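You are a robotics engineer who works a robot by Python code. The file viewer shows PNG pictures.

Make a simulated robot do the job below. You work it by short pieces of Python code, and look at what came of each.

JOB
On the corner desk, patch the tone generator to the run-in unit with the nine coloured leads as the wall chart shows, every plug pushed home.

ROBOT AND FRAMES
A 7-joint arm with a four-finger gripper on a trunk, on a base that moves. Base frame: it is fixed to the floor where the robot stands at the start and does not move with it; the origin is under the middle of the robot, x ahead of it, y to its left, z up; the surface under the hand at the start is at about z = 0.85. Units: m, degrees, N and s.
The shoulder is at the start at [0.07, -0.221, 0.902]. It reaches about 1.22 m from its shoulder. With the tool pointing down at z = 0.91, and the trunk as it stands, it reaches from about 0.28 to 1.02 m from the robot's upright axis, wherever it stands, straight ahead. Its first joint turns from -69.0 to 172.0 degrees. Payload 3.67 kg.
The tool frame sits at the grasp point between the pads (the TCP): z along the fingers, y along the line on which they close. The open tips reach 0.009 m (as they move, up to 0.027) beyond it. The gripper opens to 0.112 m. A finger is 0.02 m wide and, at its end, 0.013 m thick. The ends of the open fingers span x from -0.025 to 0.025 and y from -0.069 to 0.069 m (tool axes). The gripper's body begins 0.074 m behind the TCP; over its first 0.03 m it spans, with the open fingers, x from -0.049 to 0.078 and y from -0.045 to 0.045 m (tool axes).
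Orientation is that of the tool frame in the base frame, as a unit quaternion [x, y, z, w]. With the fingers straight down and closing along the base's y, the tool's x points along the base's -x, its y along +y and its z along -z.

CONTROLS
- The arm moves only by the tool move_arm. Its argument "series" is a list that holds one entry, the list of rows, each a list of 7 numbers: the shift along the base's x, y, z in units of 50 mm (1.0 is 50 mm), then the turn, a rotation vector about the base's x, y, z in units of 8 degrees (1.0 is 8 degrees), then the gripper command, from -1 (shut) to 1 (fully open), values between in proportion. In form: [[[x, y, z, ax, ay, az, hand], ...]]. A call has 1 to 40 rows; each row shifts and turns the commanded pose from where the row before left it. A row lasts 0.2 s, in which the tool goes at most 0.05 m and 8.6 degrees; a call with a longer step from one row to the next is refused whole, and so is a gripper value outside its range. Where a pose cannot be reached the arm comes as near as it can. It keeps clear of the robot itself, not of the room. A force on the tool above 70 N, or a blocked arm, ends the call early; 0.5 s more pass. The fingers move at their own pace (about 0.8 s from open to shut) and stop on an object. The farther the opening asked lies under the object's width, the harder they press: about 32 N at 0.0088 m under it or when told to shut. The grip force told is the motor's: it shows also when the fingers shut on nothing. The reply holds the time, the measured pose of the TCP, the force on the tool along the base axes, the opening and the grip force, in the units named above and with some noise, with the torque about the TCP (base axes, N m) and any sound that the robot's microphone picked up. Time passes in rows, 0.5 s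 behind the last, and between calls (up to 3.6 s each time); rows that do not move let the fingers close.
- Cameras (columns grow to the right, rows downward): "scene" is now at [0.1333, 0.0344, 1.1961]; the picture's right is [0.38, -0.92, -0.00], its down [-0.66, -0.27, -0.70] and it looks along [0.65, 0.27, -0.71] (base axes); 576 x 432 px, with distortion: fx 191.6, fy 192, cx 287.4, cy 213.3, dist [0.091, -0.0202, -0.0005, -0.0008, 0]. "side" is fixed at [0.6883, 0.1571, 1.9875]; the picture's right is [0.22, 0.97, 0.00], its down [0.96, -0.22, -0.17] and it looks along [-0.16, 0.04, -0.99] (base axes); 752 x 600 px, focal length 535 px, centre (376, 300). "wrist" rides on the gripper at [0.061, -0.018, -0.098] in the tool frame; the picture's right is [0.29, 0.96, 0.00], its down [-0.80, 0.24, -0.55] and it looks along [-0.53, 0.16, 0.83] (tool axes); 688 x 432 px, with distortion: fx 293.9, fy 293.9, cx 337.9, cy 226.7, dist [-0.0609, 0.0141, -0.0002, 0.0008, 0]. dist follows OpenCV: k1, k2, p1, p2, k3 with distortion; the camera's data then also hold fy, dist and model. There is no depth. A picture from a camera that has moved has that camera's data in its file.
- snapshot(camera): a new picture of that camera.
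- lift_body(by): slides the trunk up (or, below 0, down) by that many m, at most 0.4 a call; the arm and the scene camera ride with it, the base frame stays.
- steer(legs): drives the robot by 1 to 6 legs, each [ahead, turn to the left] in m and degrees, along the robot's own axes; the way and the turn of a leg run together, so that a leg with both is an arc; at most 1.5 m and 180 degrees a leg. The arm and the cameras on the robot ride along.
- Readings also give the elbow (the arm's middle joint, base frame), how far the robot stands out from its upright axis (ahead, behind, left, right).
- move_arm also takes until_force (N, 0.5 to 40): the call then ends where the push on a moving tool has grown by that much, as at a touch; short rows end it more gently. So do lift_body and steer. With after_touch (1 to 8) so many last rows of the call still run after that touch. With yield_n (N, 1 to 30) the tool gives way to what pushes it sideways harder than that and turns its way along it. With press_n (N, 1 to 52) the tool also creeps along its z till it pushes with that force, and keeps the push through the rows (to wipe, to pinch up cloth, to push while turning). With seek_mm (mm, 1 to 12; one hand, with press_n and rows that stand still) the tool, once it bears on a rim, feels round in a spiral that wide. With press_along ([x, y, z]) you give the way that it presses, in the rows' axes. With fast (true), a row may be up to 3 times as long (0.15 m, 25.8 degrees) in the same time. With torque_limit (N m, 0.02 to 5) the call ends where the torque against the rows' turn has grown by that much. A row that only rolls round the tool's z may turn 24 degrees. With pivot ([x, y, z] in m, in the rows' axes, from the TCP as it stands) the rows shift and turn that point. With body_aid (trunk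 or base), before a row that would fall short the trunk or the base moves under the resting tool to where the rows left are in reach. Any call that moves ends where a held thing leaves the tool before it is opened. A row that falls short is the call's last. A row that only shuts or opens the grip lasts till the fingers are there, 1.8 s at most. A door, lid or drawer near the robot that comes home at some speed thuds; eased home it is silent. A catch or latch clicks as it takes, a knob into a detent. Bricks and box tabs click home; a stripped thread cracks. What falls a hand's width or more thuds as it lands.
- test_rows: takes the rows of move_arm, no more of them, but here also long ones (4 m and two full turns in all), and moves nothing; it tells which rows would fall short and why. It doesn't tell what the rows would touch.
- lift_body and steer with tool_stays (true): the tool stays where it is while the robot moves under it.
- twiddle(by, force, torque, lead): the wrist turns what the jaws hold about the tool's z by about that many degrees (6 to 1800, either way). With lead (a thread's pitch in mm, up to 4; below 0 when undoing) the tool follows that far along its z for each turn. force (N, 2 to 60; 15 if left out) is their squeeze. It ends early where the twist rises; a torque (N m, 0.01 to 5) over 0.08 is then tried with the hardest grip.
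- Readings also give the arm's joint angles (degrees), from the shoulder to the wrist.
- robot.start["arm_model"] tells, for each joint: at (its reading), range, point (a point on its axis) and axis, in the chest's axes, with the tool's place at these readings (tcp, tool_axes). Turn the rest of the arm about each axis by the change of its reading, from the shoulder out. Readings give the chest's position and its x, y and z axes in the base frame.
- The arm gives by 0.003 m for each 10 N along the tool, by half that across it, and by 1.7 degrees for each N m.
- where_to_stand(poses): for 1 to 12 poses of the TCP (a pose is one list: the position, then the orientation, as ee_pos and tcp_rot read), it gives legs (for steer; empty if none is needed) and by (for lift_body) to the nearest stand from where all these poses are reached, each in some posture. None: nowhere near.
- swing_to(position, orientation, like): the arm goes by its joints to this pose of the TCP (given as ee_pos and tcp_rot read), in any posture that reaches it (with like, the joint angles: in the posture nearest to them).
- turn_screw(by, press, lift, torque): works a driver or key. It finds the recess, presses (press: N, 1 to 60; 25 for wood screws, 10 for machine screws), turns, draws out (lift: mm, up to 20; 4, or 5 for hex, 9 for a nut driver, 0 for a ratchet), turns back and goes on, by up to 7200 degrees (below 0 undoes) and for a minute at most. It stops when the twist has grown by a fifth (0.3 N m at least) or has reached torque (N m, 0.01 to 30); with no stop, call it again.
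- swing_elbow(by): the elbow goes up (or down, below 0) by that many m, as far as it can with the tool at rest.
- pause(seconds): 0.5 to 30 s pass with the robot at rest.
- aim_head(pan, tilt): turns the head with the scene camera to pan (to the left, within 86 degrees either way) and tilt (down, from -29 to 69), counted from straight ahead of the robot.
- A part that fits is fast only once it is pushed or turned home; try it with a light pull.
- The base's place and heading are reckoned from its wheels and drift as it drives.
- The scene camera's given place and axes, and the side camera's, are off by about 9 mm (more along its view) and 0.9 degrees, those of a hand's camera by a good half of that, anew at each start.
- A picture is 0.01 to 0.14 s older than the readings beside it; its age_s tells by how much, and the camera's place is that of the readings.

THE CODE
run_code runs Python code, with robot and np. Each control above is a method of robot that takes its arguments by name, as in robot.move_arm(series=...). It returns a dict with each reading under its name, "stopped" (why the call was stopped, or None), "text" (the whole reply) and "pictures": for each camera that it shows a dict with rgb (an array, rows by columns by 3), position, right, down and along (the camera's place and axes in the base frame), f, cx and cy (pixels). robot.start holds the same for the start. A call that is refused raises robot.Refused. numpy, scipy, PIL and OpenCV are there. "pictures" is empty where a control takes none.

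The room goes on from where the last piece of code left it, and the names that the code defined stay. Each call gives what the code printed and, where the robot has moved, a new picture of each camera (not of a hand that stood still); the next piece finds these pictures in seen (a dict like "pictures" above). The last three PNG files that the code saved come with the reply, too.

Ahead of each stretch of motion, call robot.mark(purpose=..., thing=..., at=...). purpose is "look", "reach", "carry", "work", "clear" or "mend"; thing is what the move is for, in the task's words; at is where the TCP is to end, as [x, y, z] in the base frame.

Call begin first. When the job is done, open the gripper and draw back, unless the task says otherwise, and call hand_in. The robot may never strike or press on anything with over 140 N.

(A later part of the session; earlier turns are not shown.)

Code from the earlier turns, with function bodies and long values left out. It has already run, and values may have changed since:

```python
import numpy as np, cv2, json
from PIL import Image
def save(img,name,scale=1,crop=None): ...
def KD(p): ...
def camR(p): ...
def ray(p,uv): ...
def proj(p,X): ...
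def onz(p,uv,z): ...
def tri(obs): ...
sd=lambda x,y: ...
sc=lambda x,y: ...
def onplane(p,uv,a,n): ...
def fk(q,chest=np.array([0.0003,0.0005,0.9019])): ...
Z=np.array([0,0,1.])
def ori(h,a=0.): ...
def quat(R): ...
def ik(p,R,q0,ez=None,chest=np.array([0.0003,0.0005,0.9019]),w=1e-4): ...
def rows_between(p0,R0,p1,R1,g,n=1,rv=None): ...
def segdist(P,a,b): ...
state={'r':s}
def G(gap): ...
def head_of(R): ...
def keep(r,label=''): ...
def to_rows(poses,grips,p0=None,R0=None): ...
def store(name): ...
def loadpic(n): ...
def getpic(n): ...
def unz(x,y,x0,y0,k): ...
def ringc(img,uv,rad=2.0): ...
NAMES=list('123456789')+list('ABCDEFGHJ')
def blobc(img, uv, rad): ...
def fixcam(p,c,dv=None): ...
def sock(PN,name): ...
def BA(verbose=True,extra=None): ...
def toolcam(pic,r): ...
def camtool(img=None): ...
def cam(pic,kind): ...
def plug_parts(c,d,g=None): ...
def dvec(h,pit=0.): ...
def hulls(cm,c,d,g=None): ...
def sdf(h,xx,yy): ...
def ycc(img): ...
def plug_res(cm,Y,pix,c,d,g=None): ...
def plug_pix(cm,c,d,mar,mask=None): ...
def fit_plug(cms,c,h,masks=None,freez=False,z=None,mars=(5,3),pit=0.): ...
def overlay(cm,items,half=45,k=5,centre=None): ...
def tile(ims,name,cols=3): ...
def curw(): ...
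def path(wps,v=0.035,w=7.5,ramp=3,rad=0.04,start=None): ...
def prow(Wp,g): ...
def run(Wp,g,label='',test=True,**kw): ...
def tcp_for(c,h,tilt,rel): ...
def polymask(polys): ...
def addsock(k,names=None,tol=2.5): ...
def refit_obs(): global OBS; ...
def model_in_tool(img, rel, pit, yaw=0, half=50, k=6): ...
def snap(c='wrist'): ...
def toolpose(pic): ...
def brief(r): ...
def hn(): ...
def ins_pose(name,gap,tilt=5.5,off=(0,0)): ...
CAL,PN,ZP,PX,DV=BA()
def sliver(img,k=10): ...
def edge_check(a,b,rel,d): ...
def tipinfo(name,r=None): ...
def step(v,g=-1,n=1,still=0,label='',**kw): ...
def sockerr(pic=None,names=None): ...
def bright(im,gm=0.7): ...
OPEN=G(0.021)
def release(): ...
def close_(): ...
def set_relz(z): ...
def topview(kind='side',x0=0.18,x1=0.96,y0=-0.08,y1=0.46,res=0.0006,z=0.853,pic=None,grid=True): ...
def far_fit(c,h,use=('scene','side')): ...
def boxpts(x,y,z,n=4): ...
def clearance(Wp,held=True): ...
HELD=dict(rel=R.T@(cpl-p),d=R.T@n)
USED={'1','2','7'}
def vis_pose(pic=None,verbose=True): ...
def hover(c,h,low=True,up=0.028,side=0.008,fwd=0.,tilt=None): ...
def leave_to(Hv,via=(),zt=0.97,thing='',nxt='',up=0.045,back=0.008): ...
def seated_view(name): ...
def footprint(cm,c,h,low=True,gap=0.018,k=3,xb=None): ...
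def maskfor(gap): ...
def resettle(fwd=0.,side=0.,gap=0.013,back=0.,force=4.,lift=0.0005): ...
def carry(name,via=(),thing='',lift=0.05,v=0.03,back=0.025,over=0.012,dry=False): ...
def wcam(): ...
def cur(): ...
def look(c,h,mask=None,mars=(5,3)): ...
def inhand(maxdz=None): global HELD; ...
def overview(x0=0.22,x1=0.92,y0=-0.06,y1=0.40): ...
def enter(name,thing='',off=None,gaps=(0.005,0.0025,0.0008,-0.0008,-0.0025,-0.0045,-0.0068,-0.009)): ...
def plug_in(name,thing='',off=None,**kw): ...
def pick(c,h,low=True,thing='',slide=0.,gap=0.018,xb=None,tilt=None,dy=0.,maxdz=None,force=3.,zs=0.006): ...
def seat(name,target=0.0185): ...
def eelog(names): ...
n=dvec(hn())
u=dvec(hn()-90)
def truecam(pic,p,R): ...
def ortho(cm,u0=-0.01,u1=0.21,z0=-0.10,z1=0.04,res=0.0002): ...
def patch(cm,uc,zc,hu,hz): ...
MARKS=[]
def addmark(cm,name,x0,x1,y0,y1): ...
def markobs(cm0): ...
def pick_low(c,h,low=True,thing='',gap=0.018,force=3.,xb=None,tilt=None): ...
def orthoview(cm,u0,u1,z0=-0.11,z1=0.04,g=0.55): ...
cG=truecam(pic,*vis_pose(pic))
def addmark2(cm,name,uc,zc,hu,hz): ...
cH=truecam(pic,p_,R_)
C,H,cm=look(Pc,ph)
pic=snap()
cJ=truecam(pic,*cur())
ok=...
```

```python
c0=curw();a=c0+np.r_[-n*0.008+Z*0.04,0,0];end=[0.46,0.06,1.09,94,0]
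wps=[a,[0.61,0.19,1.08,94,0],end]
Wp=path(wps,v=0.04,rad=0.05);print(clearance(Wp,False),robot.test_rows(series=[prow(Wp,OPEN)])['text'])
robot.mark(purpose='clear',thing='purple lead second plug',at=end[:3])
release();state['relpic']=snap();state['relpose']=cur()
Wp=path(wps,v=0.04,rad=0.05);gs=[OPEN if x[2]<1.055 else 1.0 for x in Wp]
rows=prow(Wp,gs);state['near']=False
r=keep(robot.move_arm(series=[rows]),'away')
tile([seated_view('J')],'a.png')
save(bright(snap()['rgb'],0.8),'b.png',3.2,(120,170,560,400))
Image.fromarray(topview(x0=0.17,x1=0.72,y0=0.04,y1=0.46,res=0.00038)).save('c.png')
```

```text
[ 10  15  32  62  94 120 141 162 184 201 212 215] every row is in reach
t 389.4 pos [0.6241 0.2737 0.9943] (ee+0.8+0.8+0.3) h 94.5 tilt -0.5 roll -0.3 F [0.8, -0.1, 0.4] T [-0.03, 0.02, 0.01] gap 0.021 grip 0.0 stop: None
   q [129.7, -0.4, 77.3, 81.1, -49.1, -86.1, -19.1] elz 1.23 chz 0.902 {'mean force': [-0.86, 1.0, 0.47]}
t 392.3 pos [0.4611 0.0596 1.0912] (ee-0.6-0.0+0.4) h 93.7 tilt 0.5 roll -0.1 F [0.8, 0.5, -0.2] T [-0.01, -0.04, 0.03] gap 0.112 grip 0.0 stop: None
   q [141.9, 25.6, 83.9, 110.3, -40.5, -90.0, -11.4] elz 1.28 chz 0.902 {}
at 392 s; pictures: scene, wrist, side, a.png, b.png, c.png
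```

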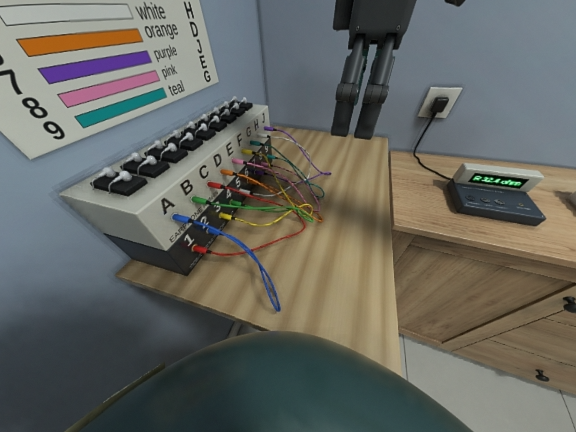

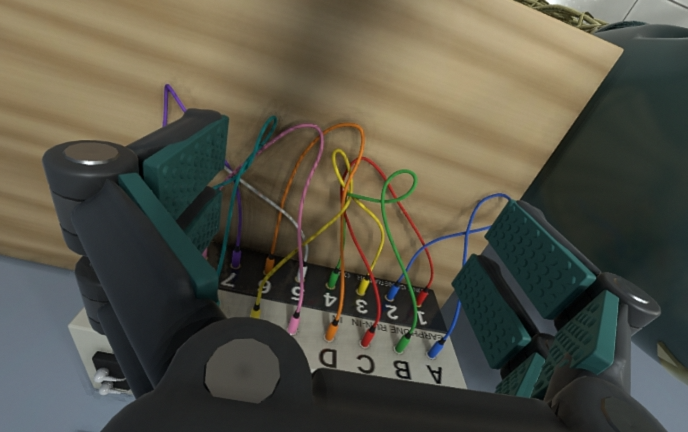

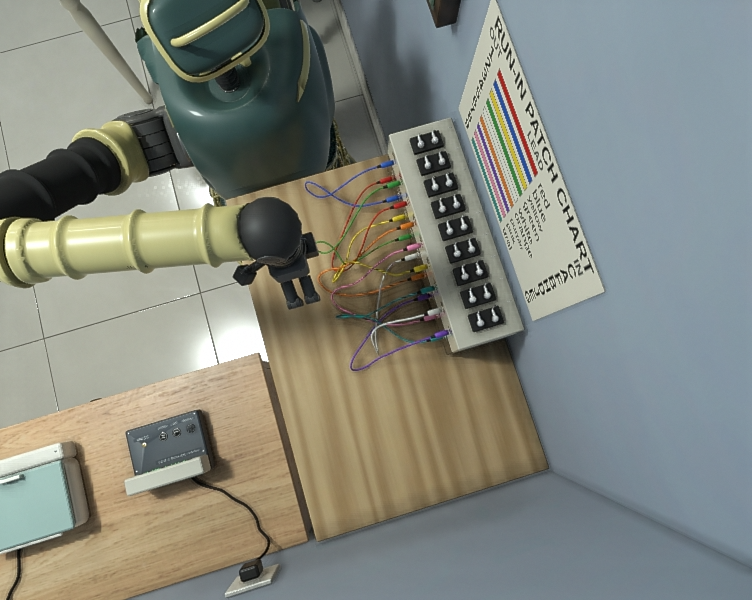

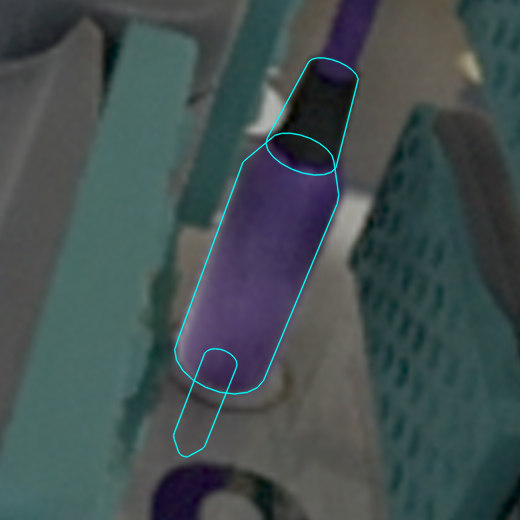

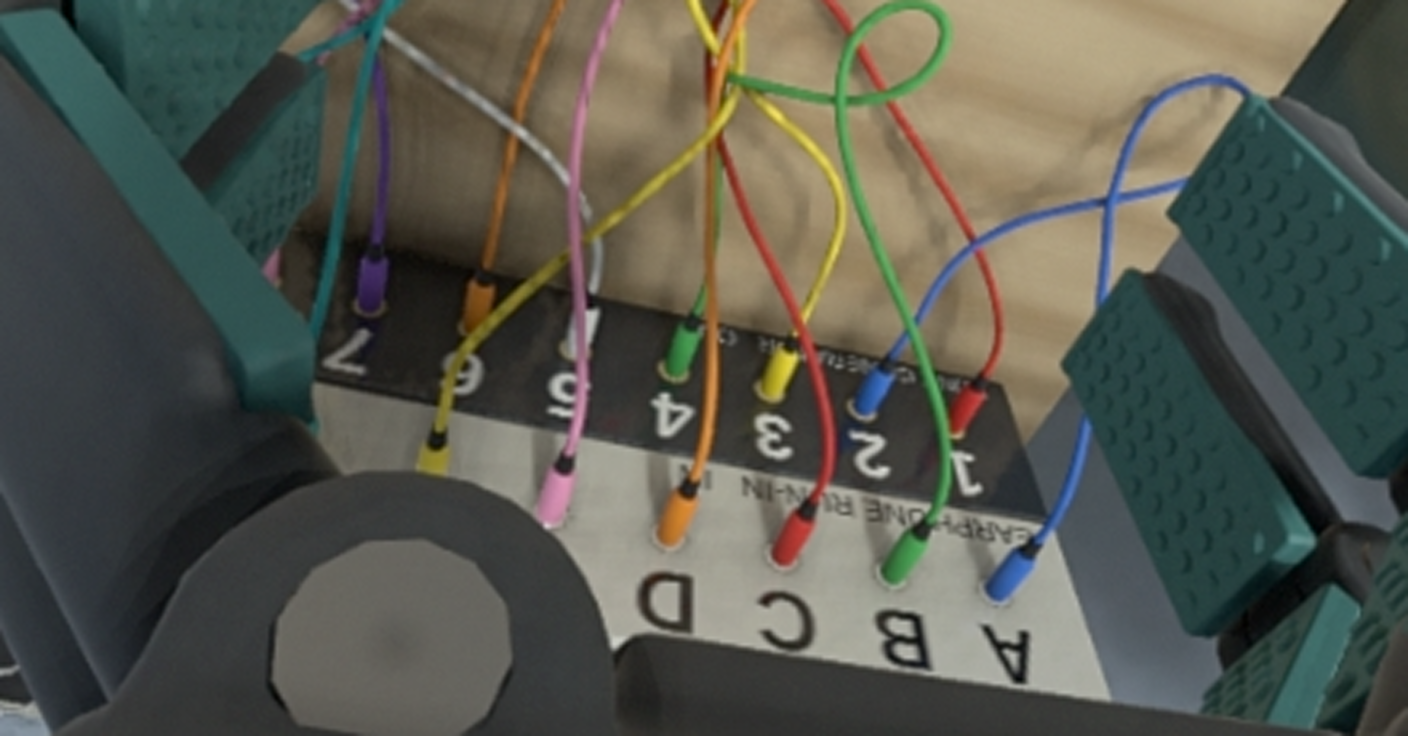

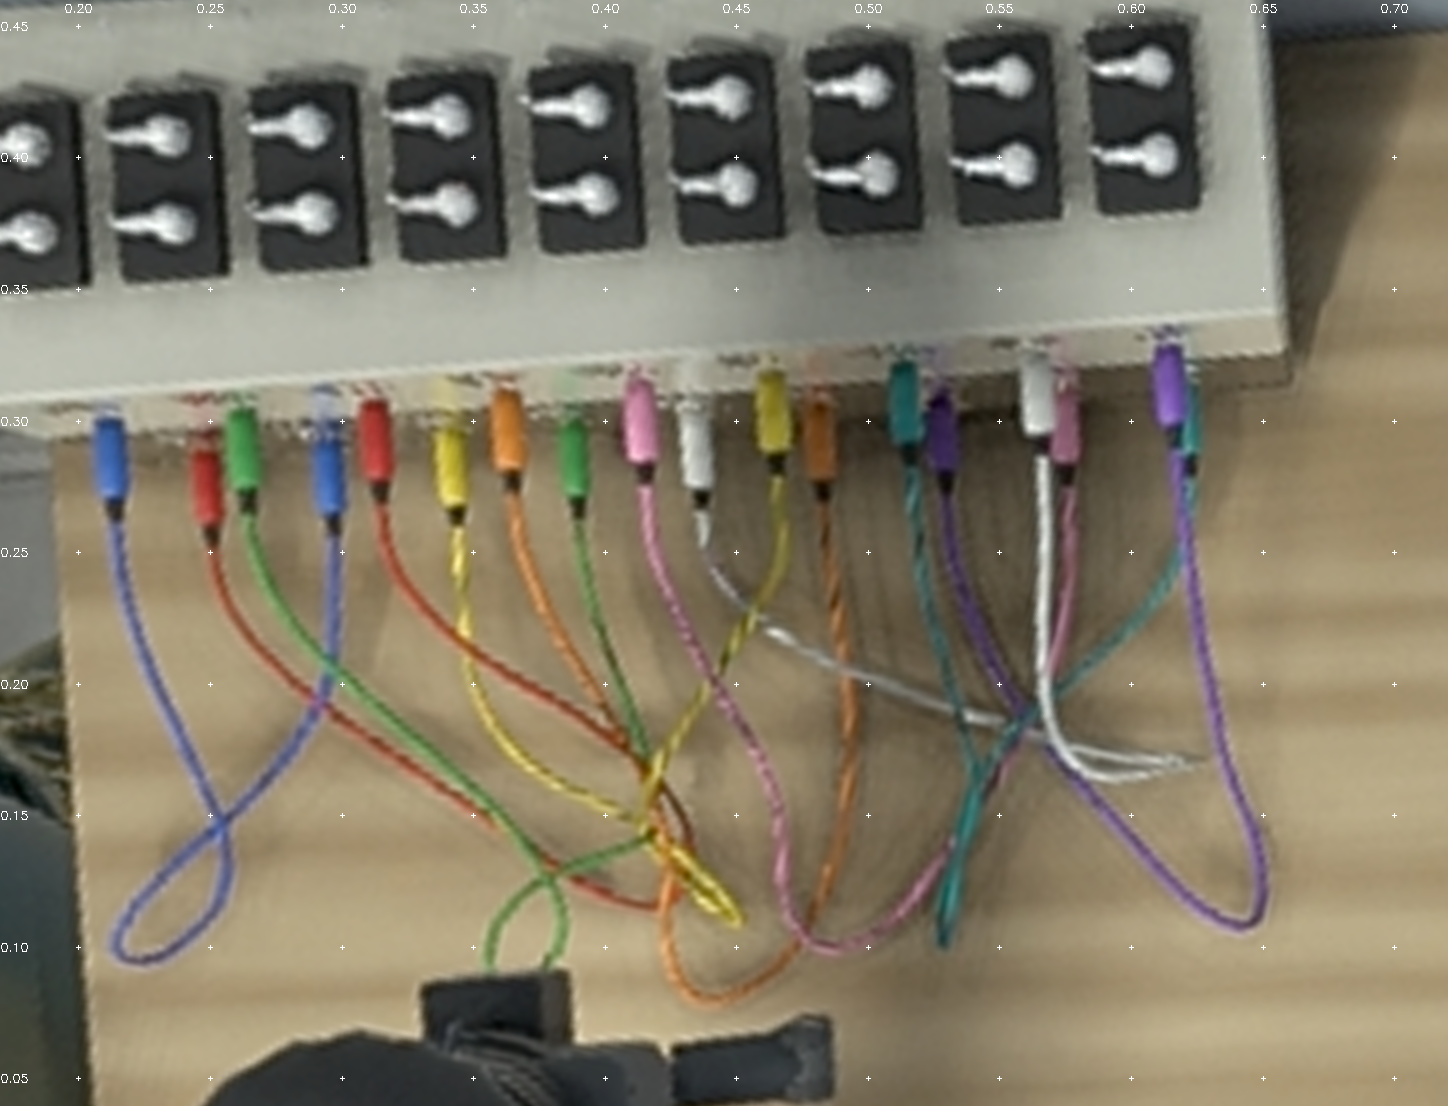

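```python
pics=[snap('side') for _ in range(3)];cs_=cam(pics[0],'side');img=np.mean([p_['rgb'] for p_ in pics],0).astype(np.float32)
V=img.max(2);ss=np.arange(0.018,0.046,0.0002);out={}
for nme in NAMES:
    X=sock(PN,nme);prof=np.mean([cv2.remap(V,*[a_.reshape(1,-1).astype(np.float32) for a_ in proj(cs_,X+u*du-np.outer(ss,n)).T],cv2.INTER_CUBIC)[0] for du in(-0.001,0,0.001)],0)
    hi=prof[:20].mean();lo=prof[30:].min();i=np.argmax((prof<(hi+lo)/2)&(np.arange(len(ss))>15));out[nme]=round(ss[i]*1000,1)
print('rear of coloured sleeve from socket face, mm:',out)
ims=[]
for k_,box,z_ in(('scene',(160,110,300,270),7),):
    pic=snap(k_);c_=cam(pic,k_);im=cv2.resize(bright(pic['rgb'],0.8)[box[1]:box[3],box[0]:box[2]],None,fx=z_,fy=z_,interpolation=cv2.INTER_CUBIC);Image.fromarray(im).save('a.png')
ch=pics[0]['rgb'];M=cv2.getPerspectiveTransform(np.float32([[497,2],[605,293],[533,320],[459,112]]),np.float32([[0,0],[900,0],[900,640],[0,640]]))
Image.fromarray(cv2.warpPerspective(img.astype(np.uint8),M,(900,640),flags=cv2.INTER_CUBIC)).save('b.png')
```

```text
rear of coloured sleeve from socket face, mm: {'1': np.float64(26.4), '2': np.float64(25.6), '3': np.float64(26.2), '4': np.float64(26.0), '5': np.float64(26.2), '6': np.float64(26.4), '7': np.float64(26.0), '8': np.float64(26.8), '9': np.float64(28.4), 'A': np.float64(25.0), 'B': np.float64(25.2), 'C': np.float64(25.6), 'D': np.float64(25.2), 'E': np.float64(26.0), 'F': np.float64(26.0), 'G': np.float64(26.0), 'H': np.float64(26.4), 'J': np.float64(26.4)}
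at 392 s; pictures: a.png, b.png
```

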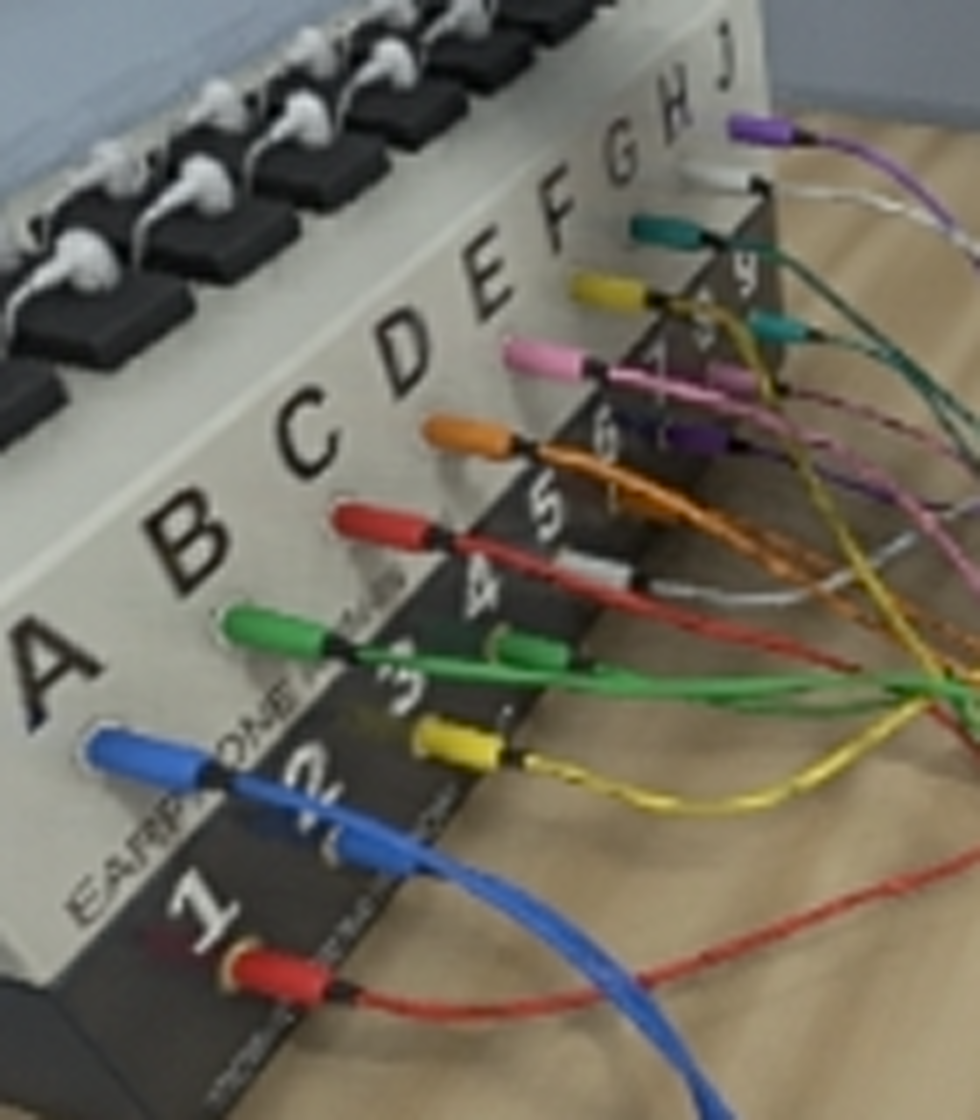

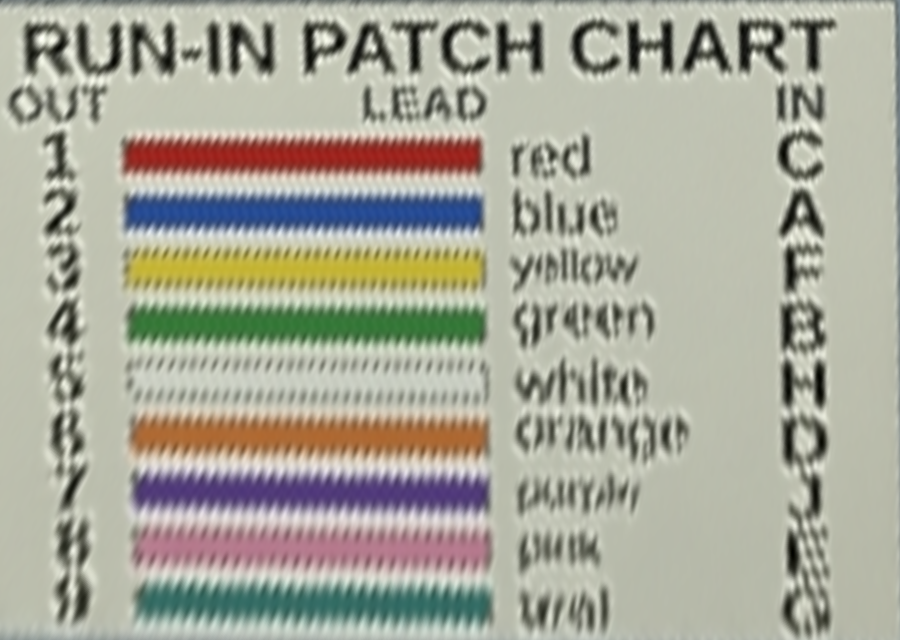

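```python
def ov(cm,nme,half,k):
    c_=sock(PN,nme)-n*0.0133;x,y=np.round(proj(cm,c_)).astype(int)
    im=cv2.resize(bright(cm['rgb'],0.6)[y-half:y+half,x-half:x+half],None,fx=k,fy=k,interpolation=cv2.INTER_CUBIC)
    for kk,h_ in hulls(cm,c_,n):
        if kk!='cable': cv2.polylines(im,[np.round(((h_-[x-half,y-half])*k+(k-1)/2)*8).astype(np.int32)],True,(255,255,0),1,cv2.LINE_AA,3)
    return im
sc=cam(snap('scene'),'scene');sc=dict(sc,rgb=np.mean([snap('scene')['rgb'] for _ in range(4)],0).astype(np.uint8))
tile([ov(cH,'9',36,7),ov(cG,'9',36,7),ov(cG,'8',36,7)],'a.png');tile([ov(sc,'9',12,21),ov(sc,'8',12,21),ov(sc,'7',12,21)],'b.png')
```

```text
at 392 s; pictures: a.png, b.png
```

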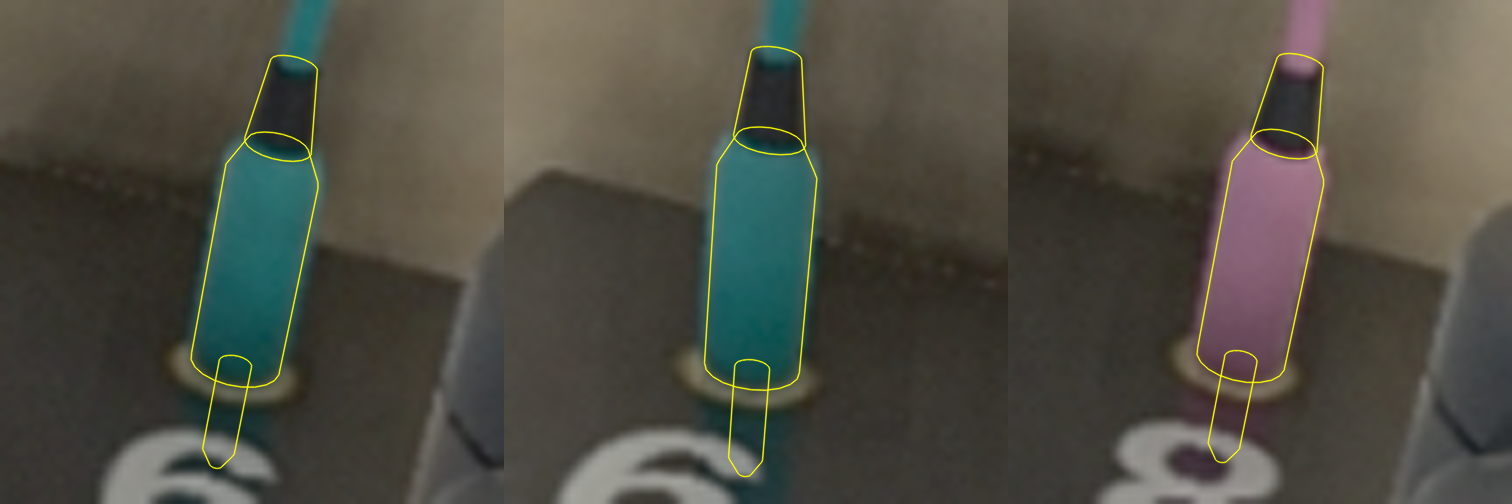

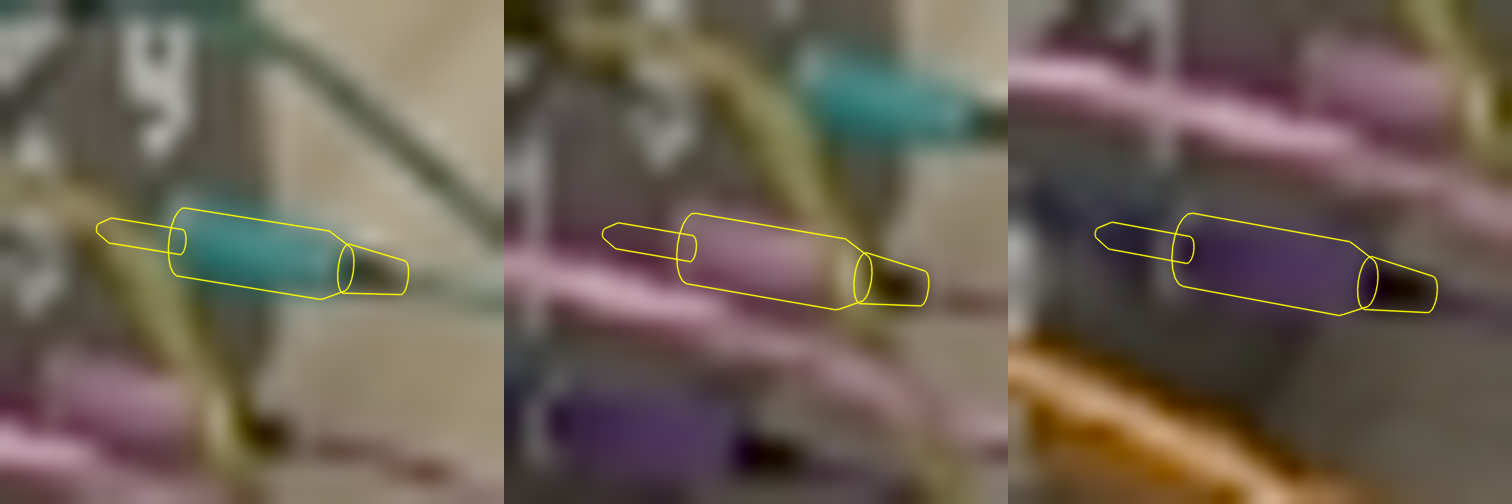

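Request:
hand_in()

```text
Handed in.
```

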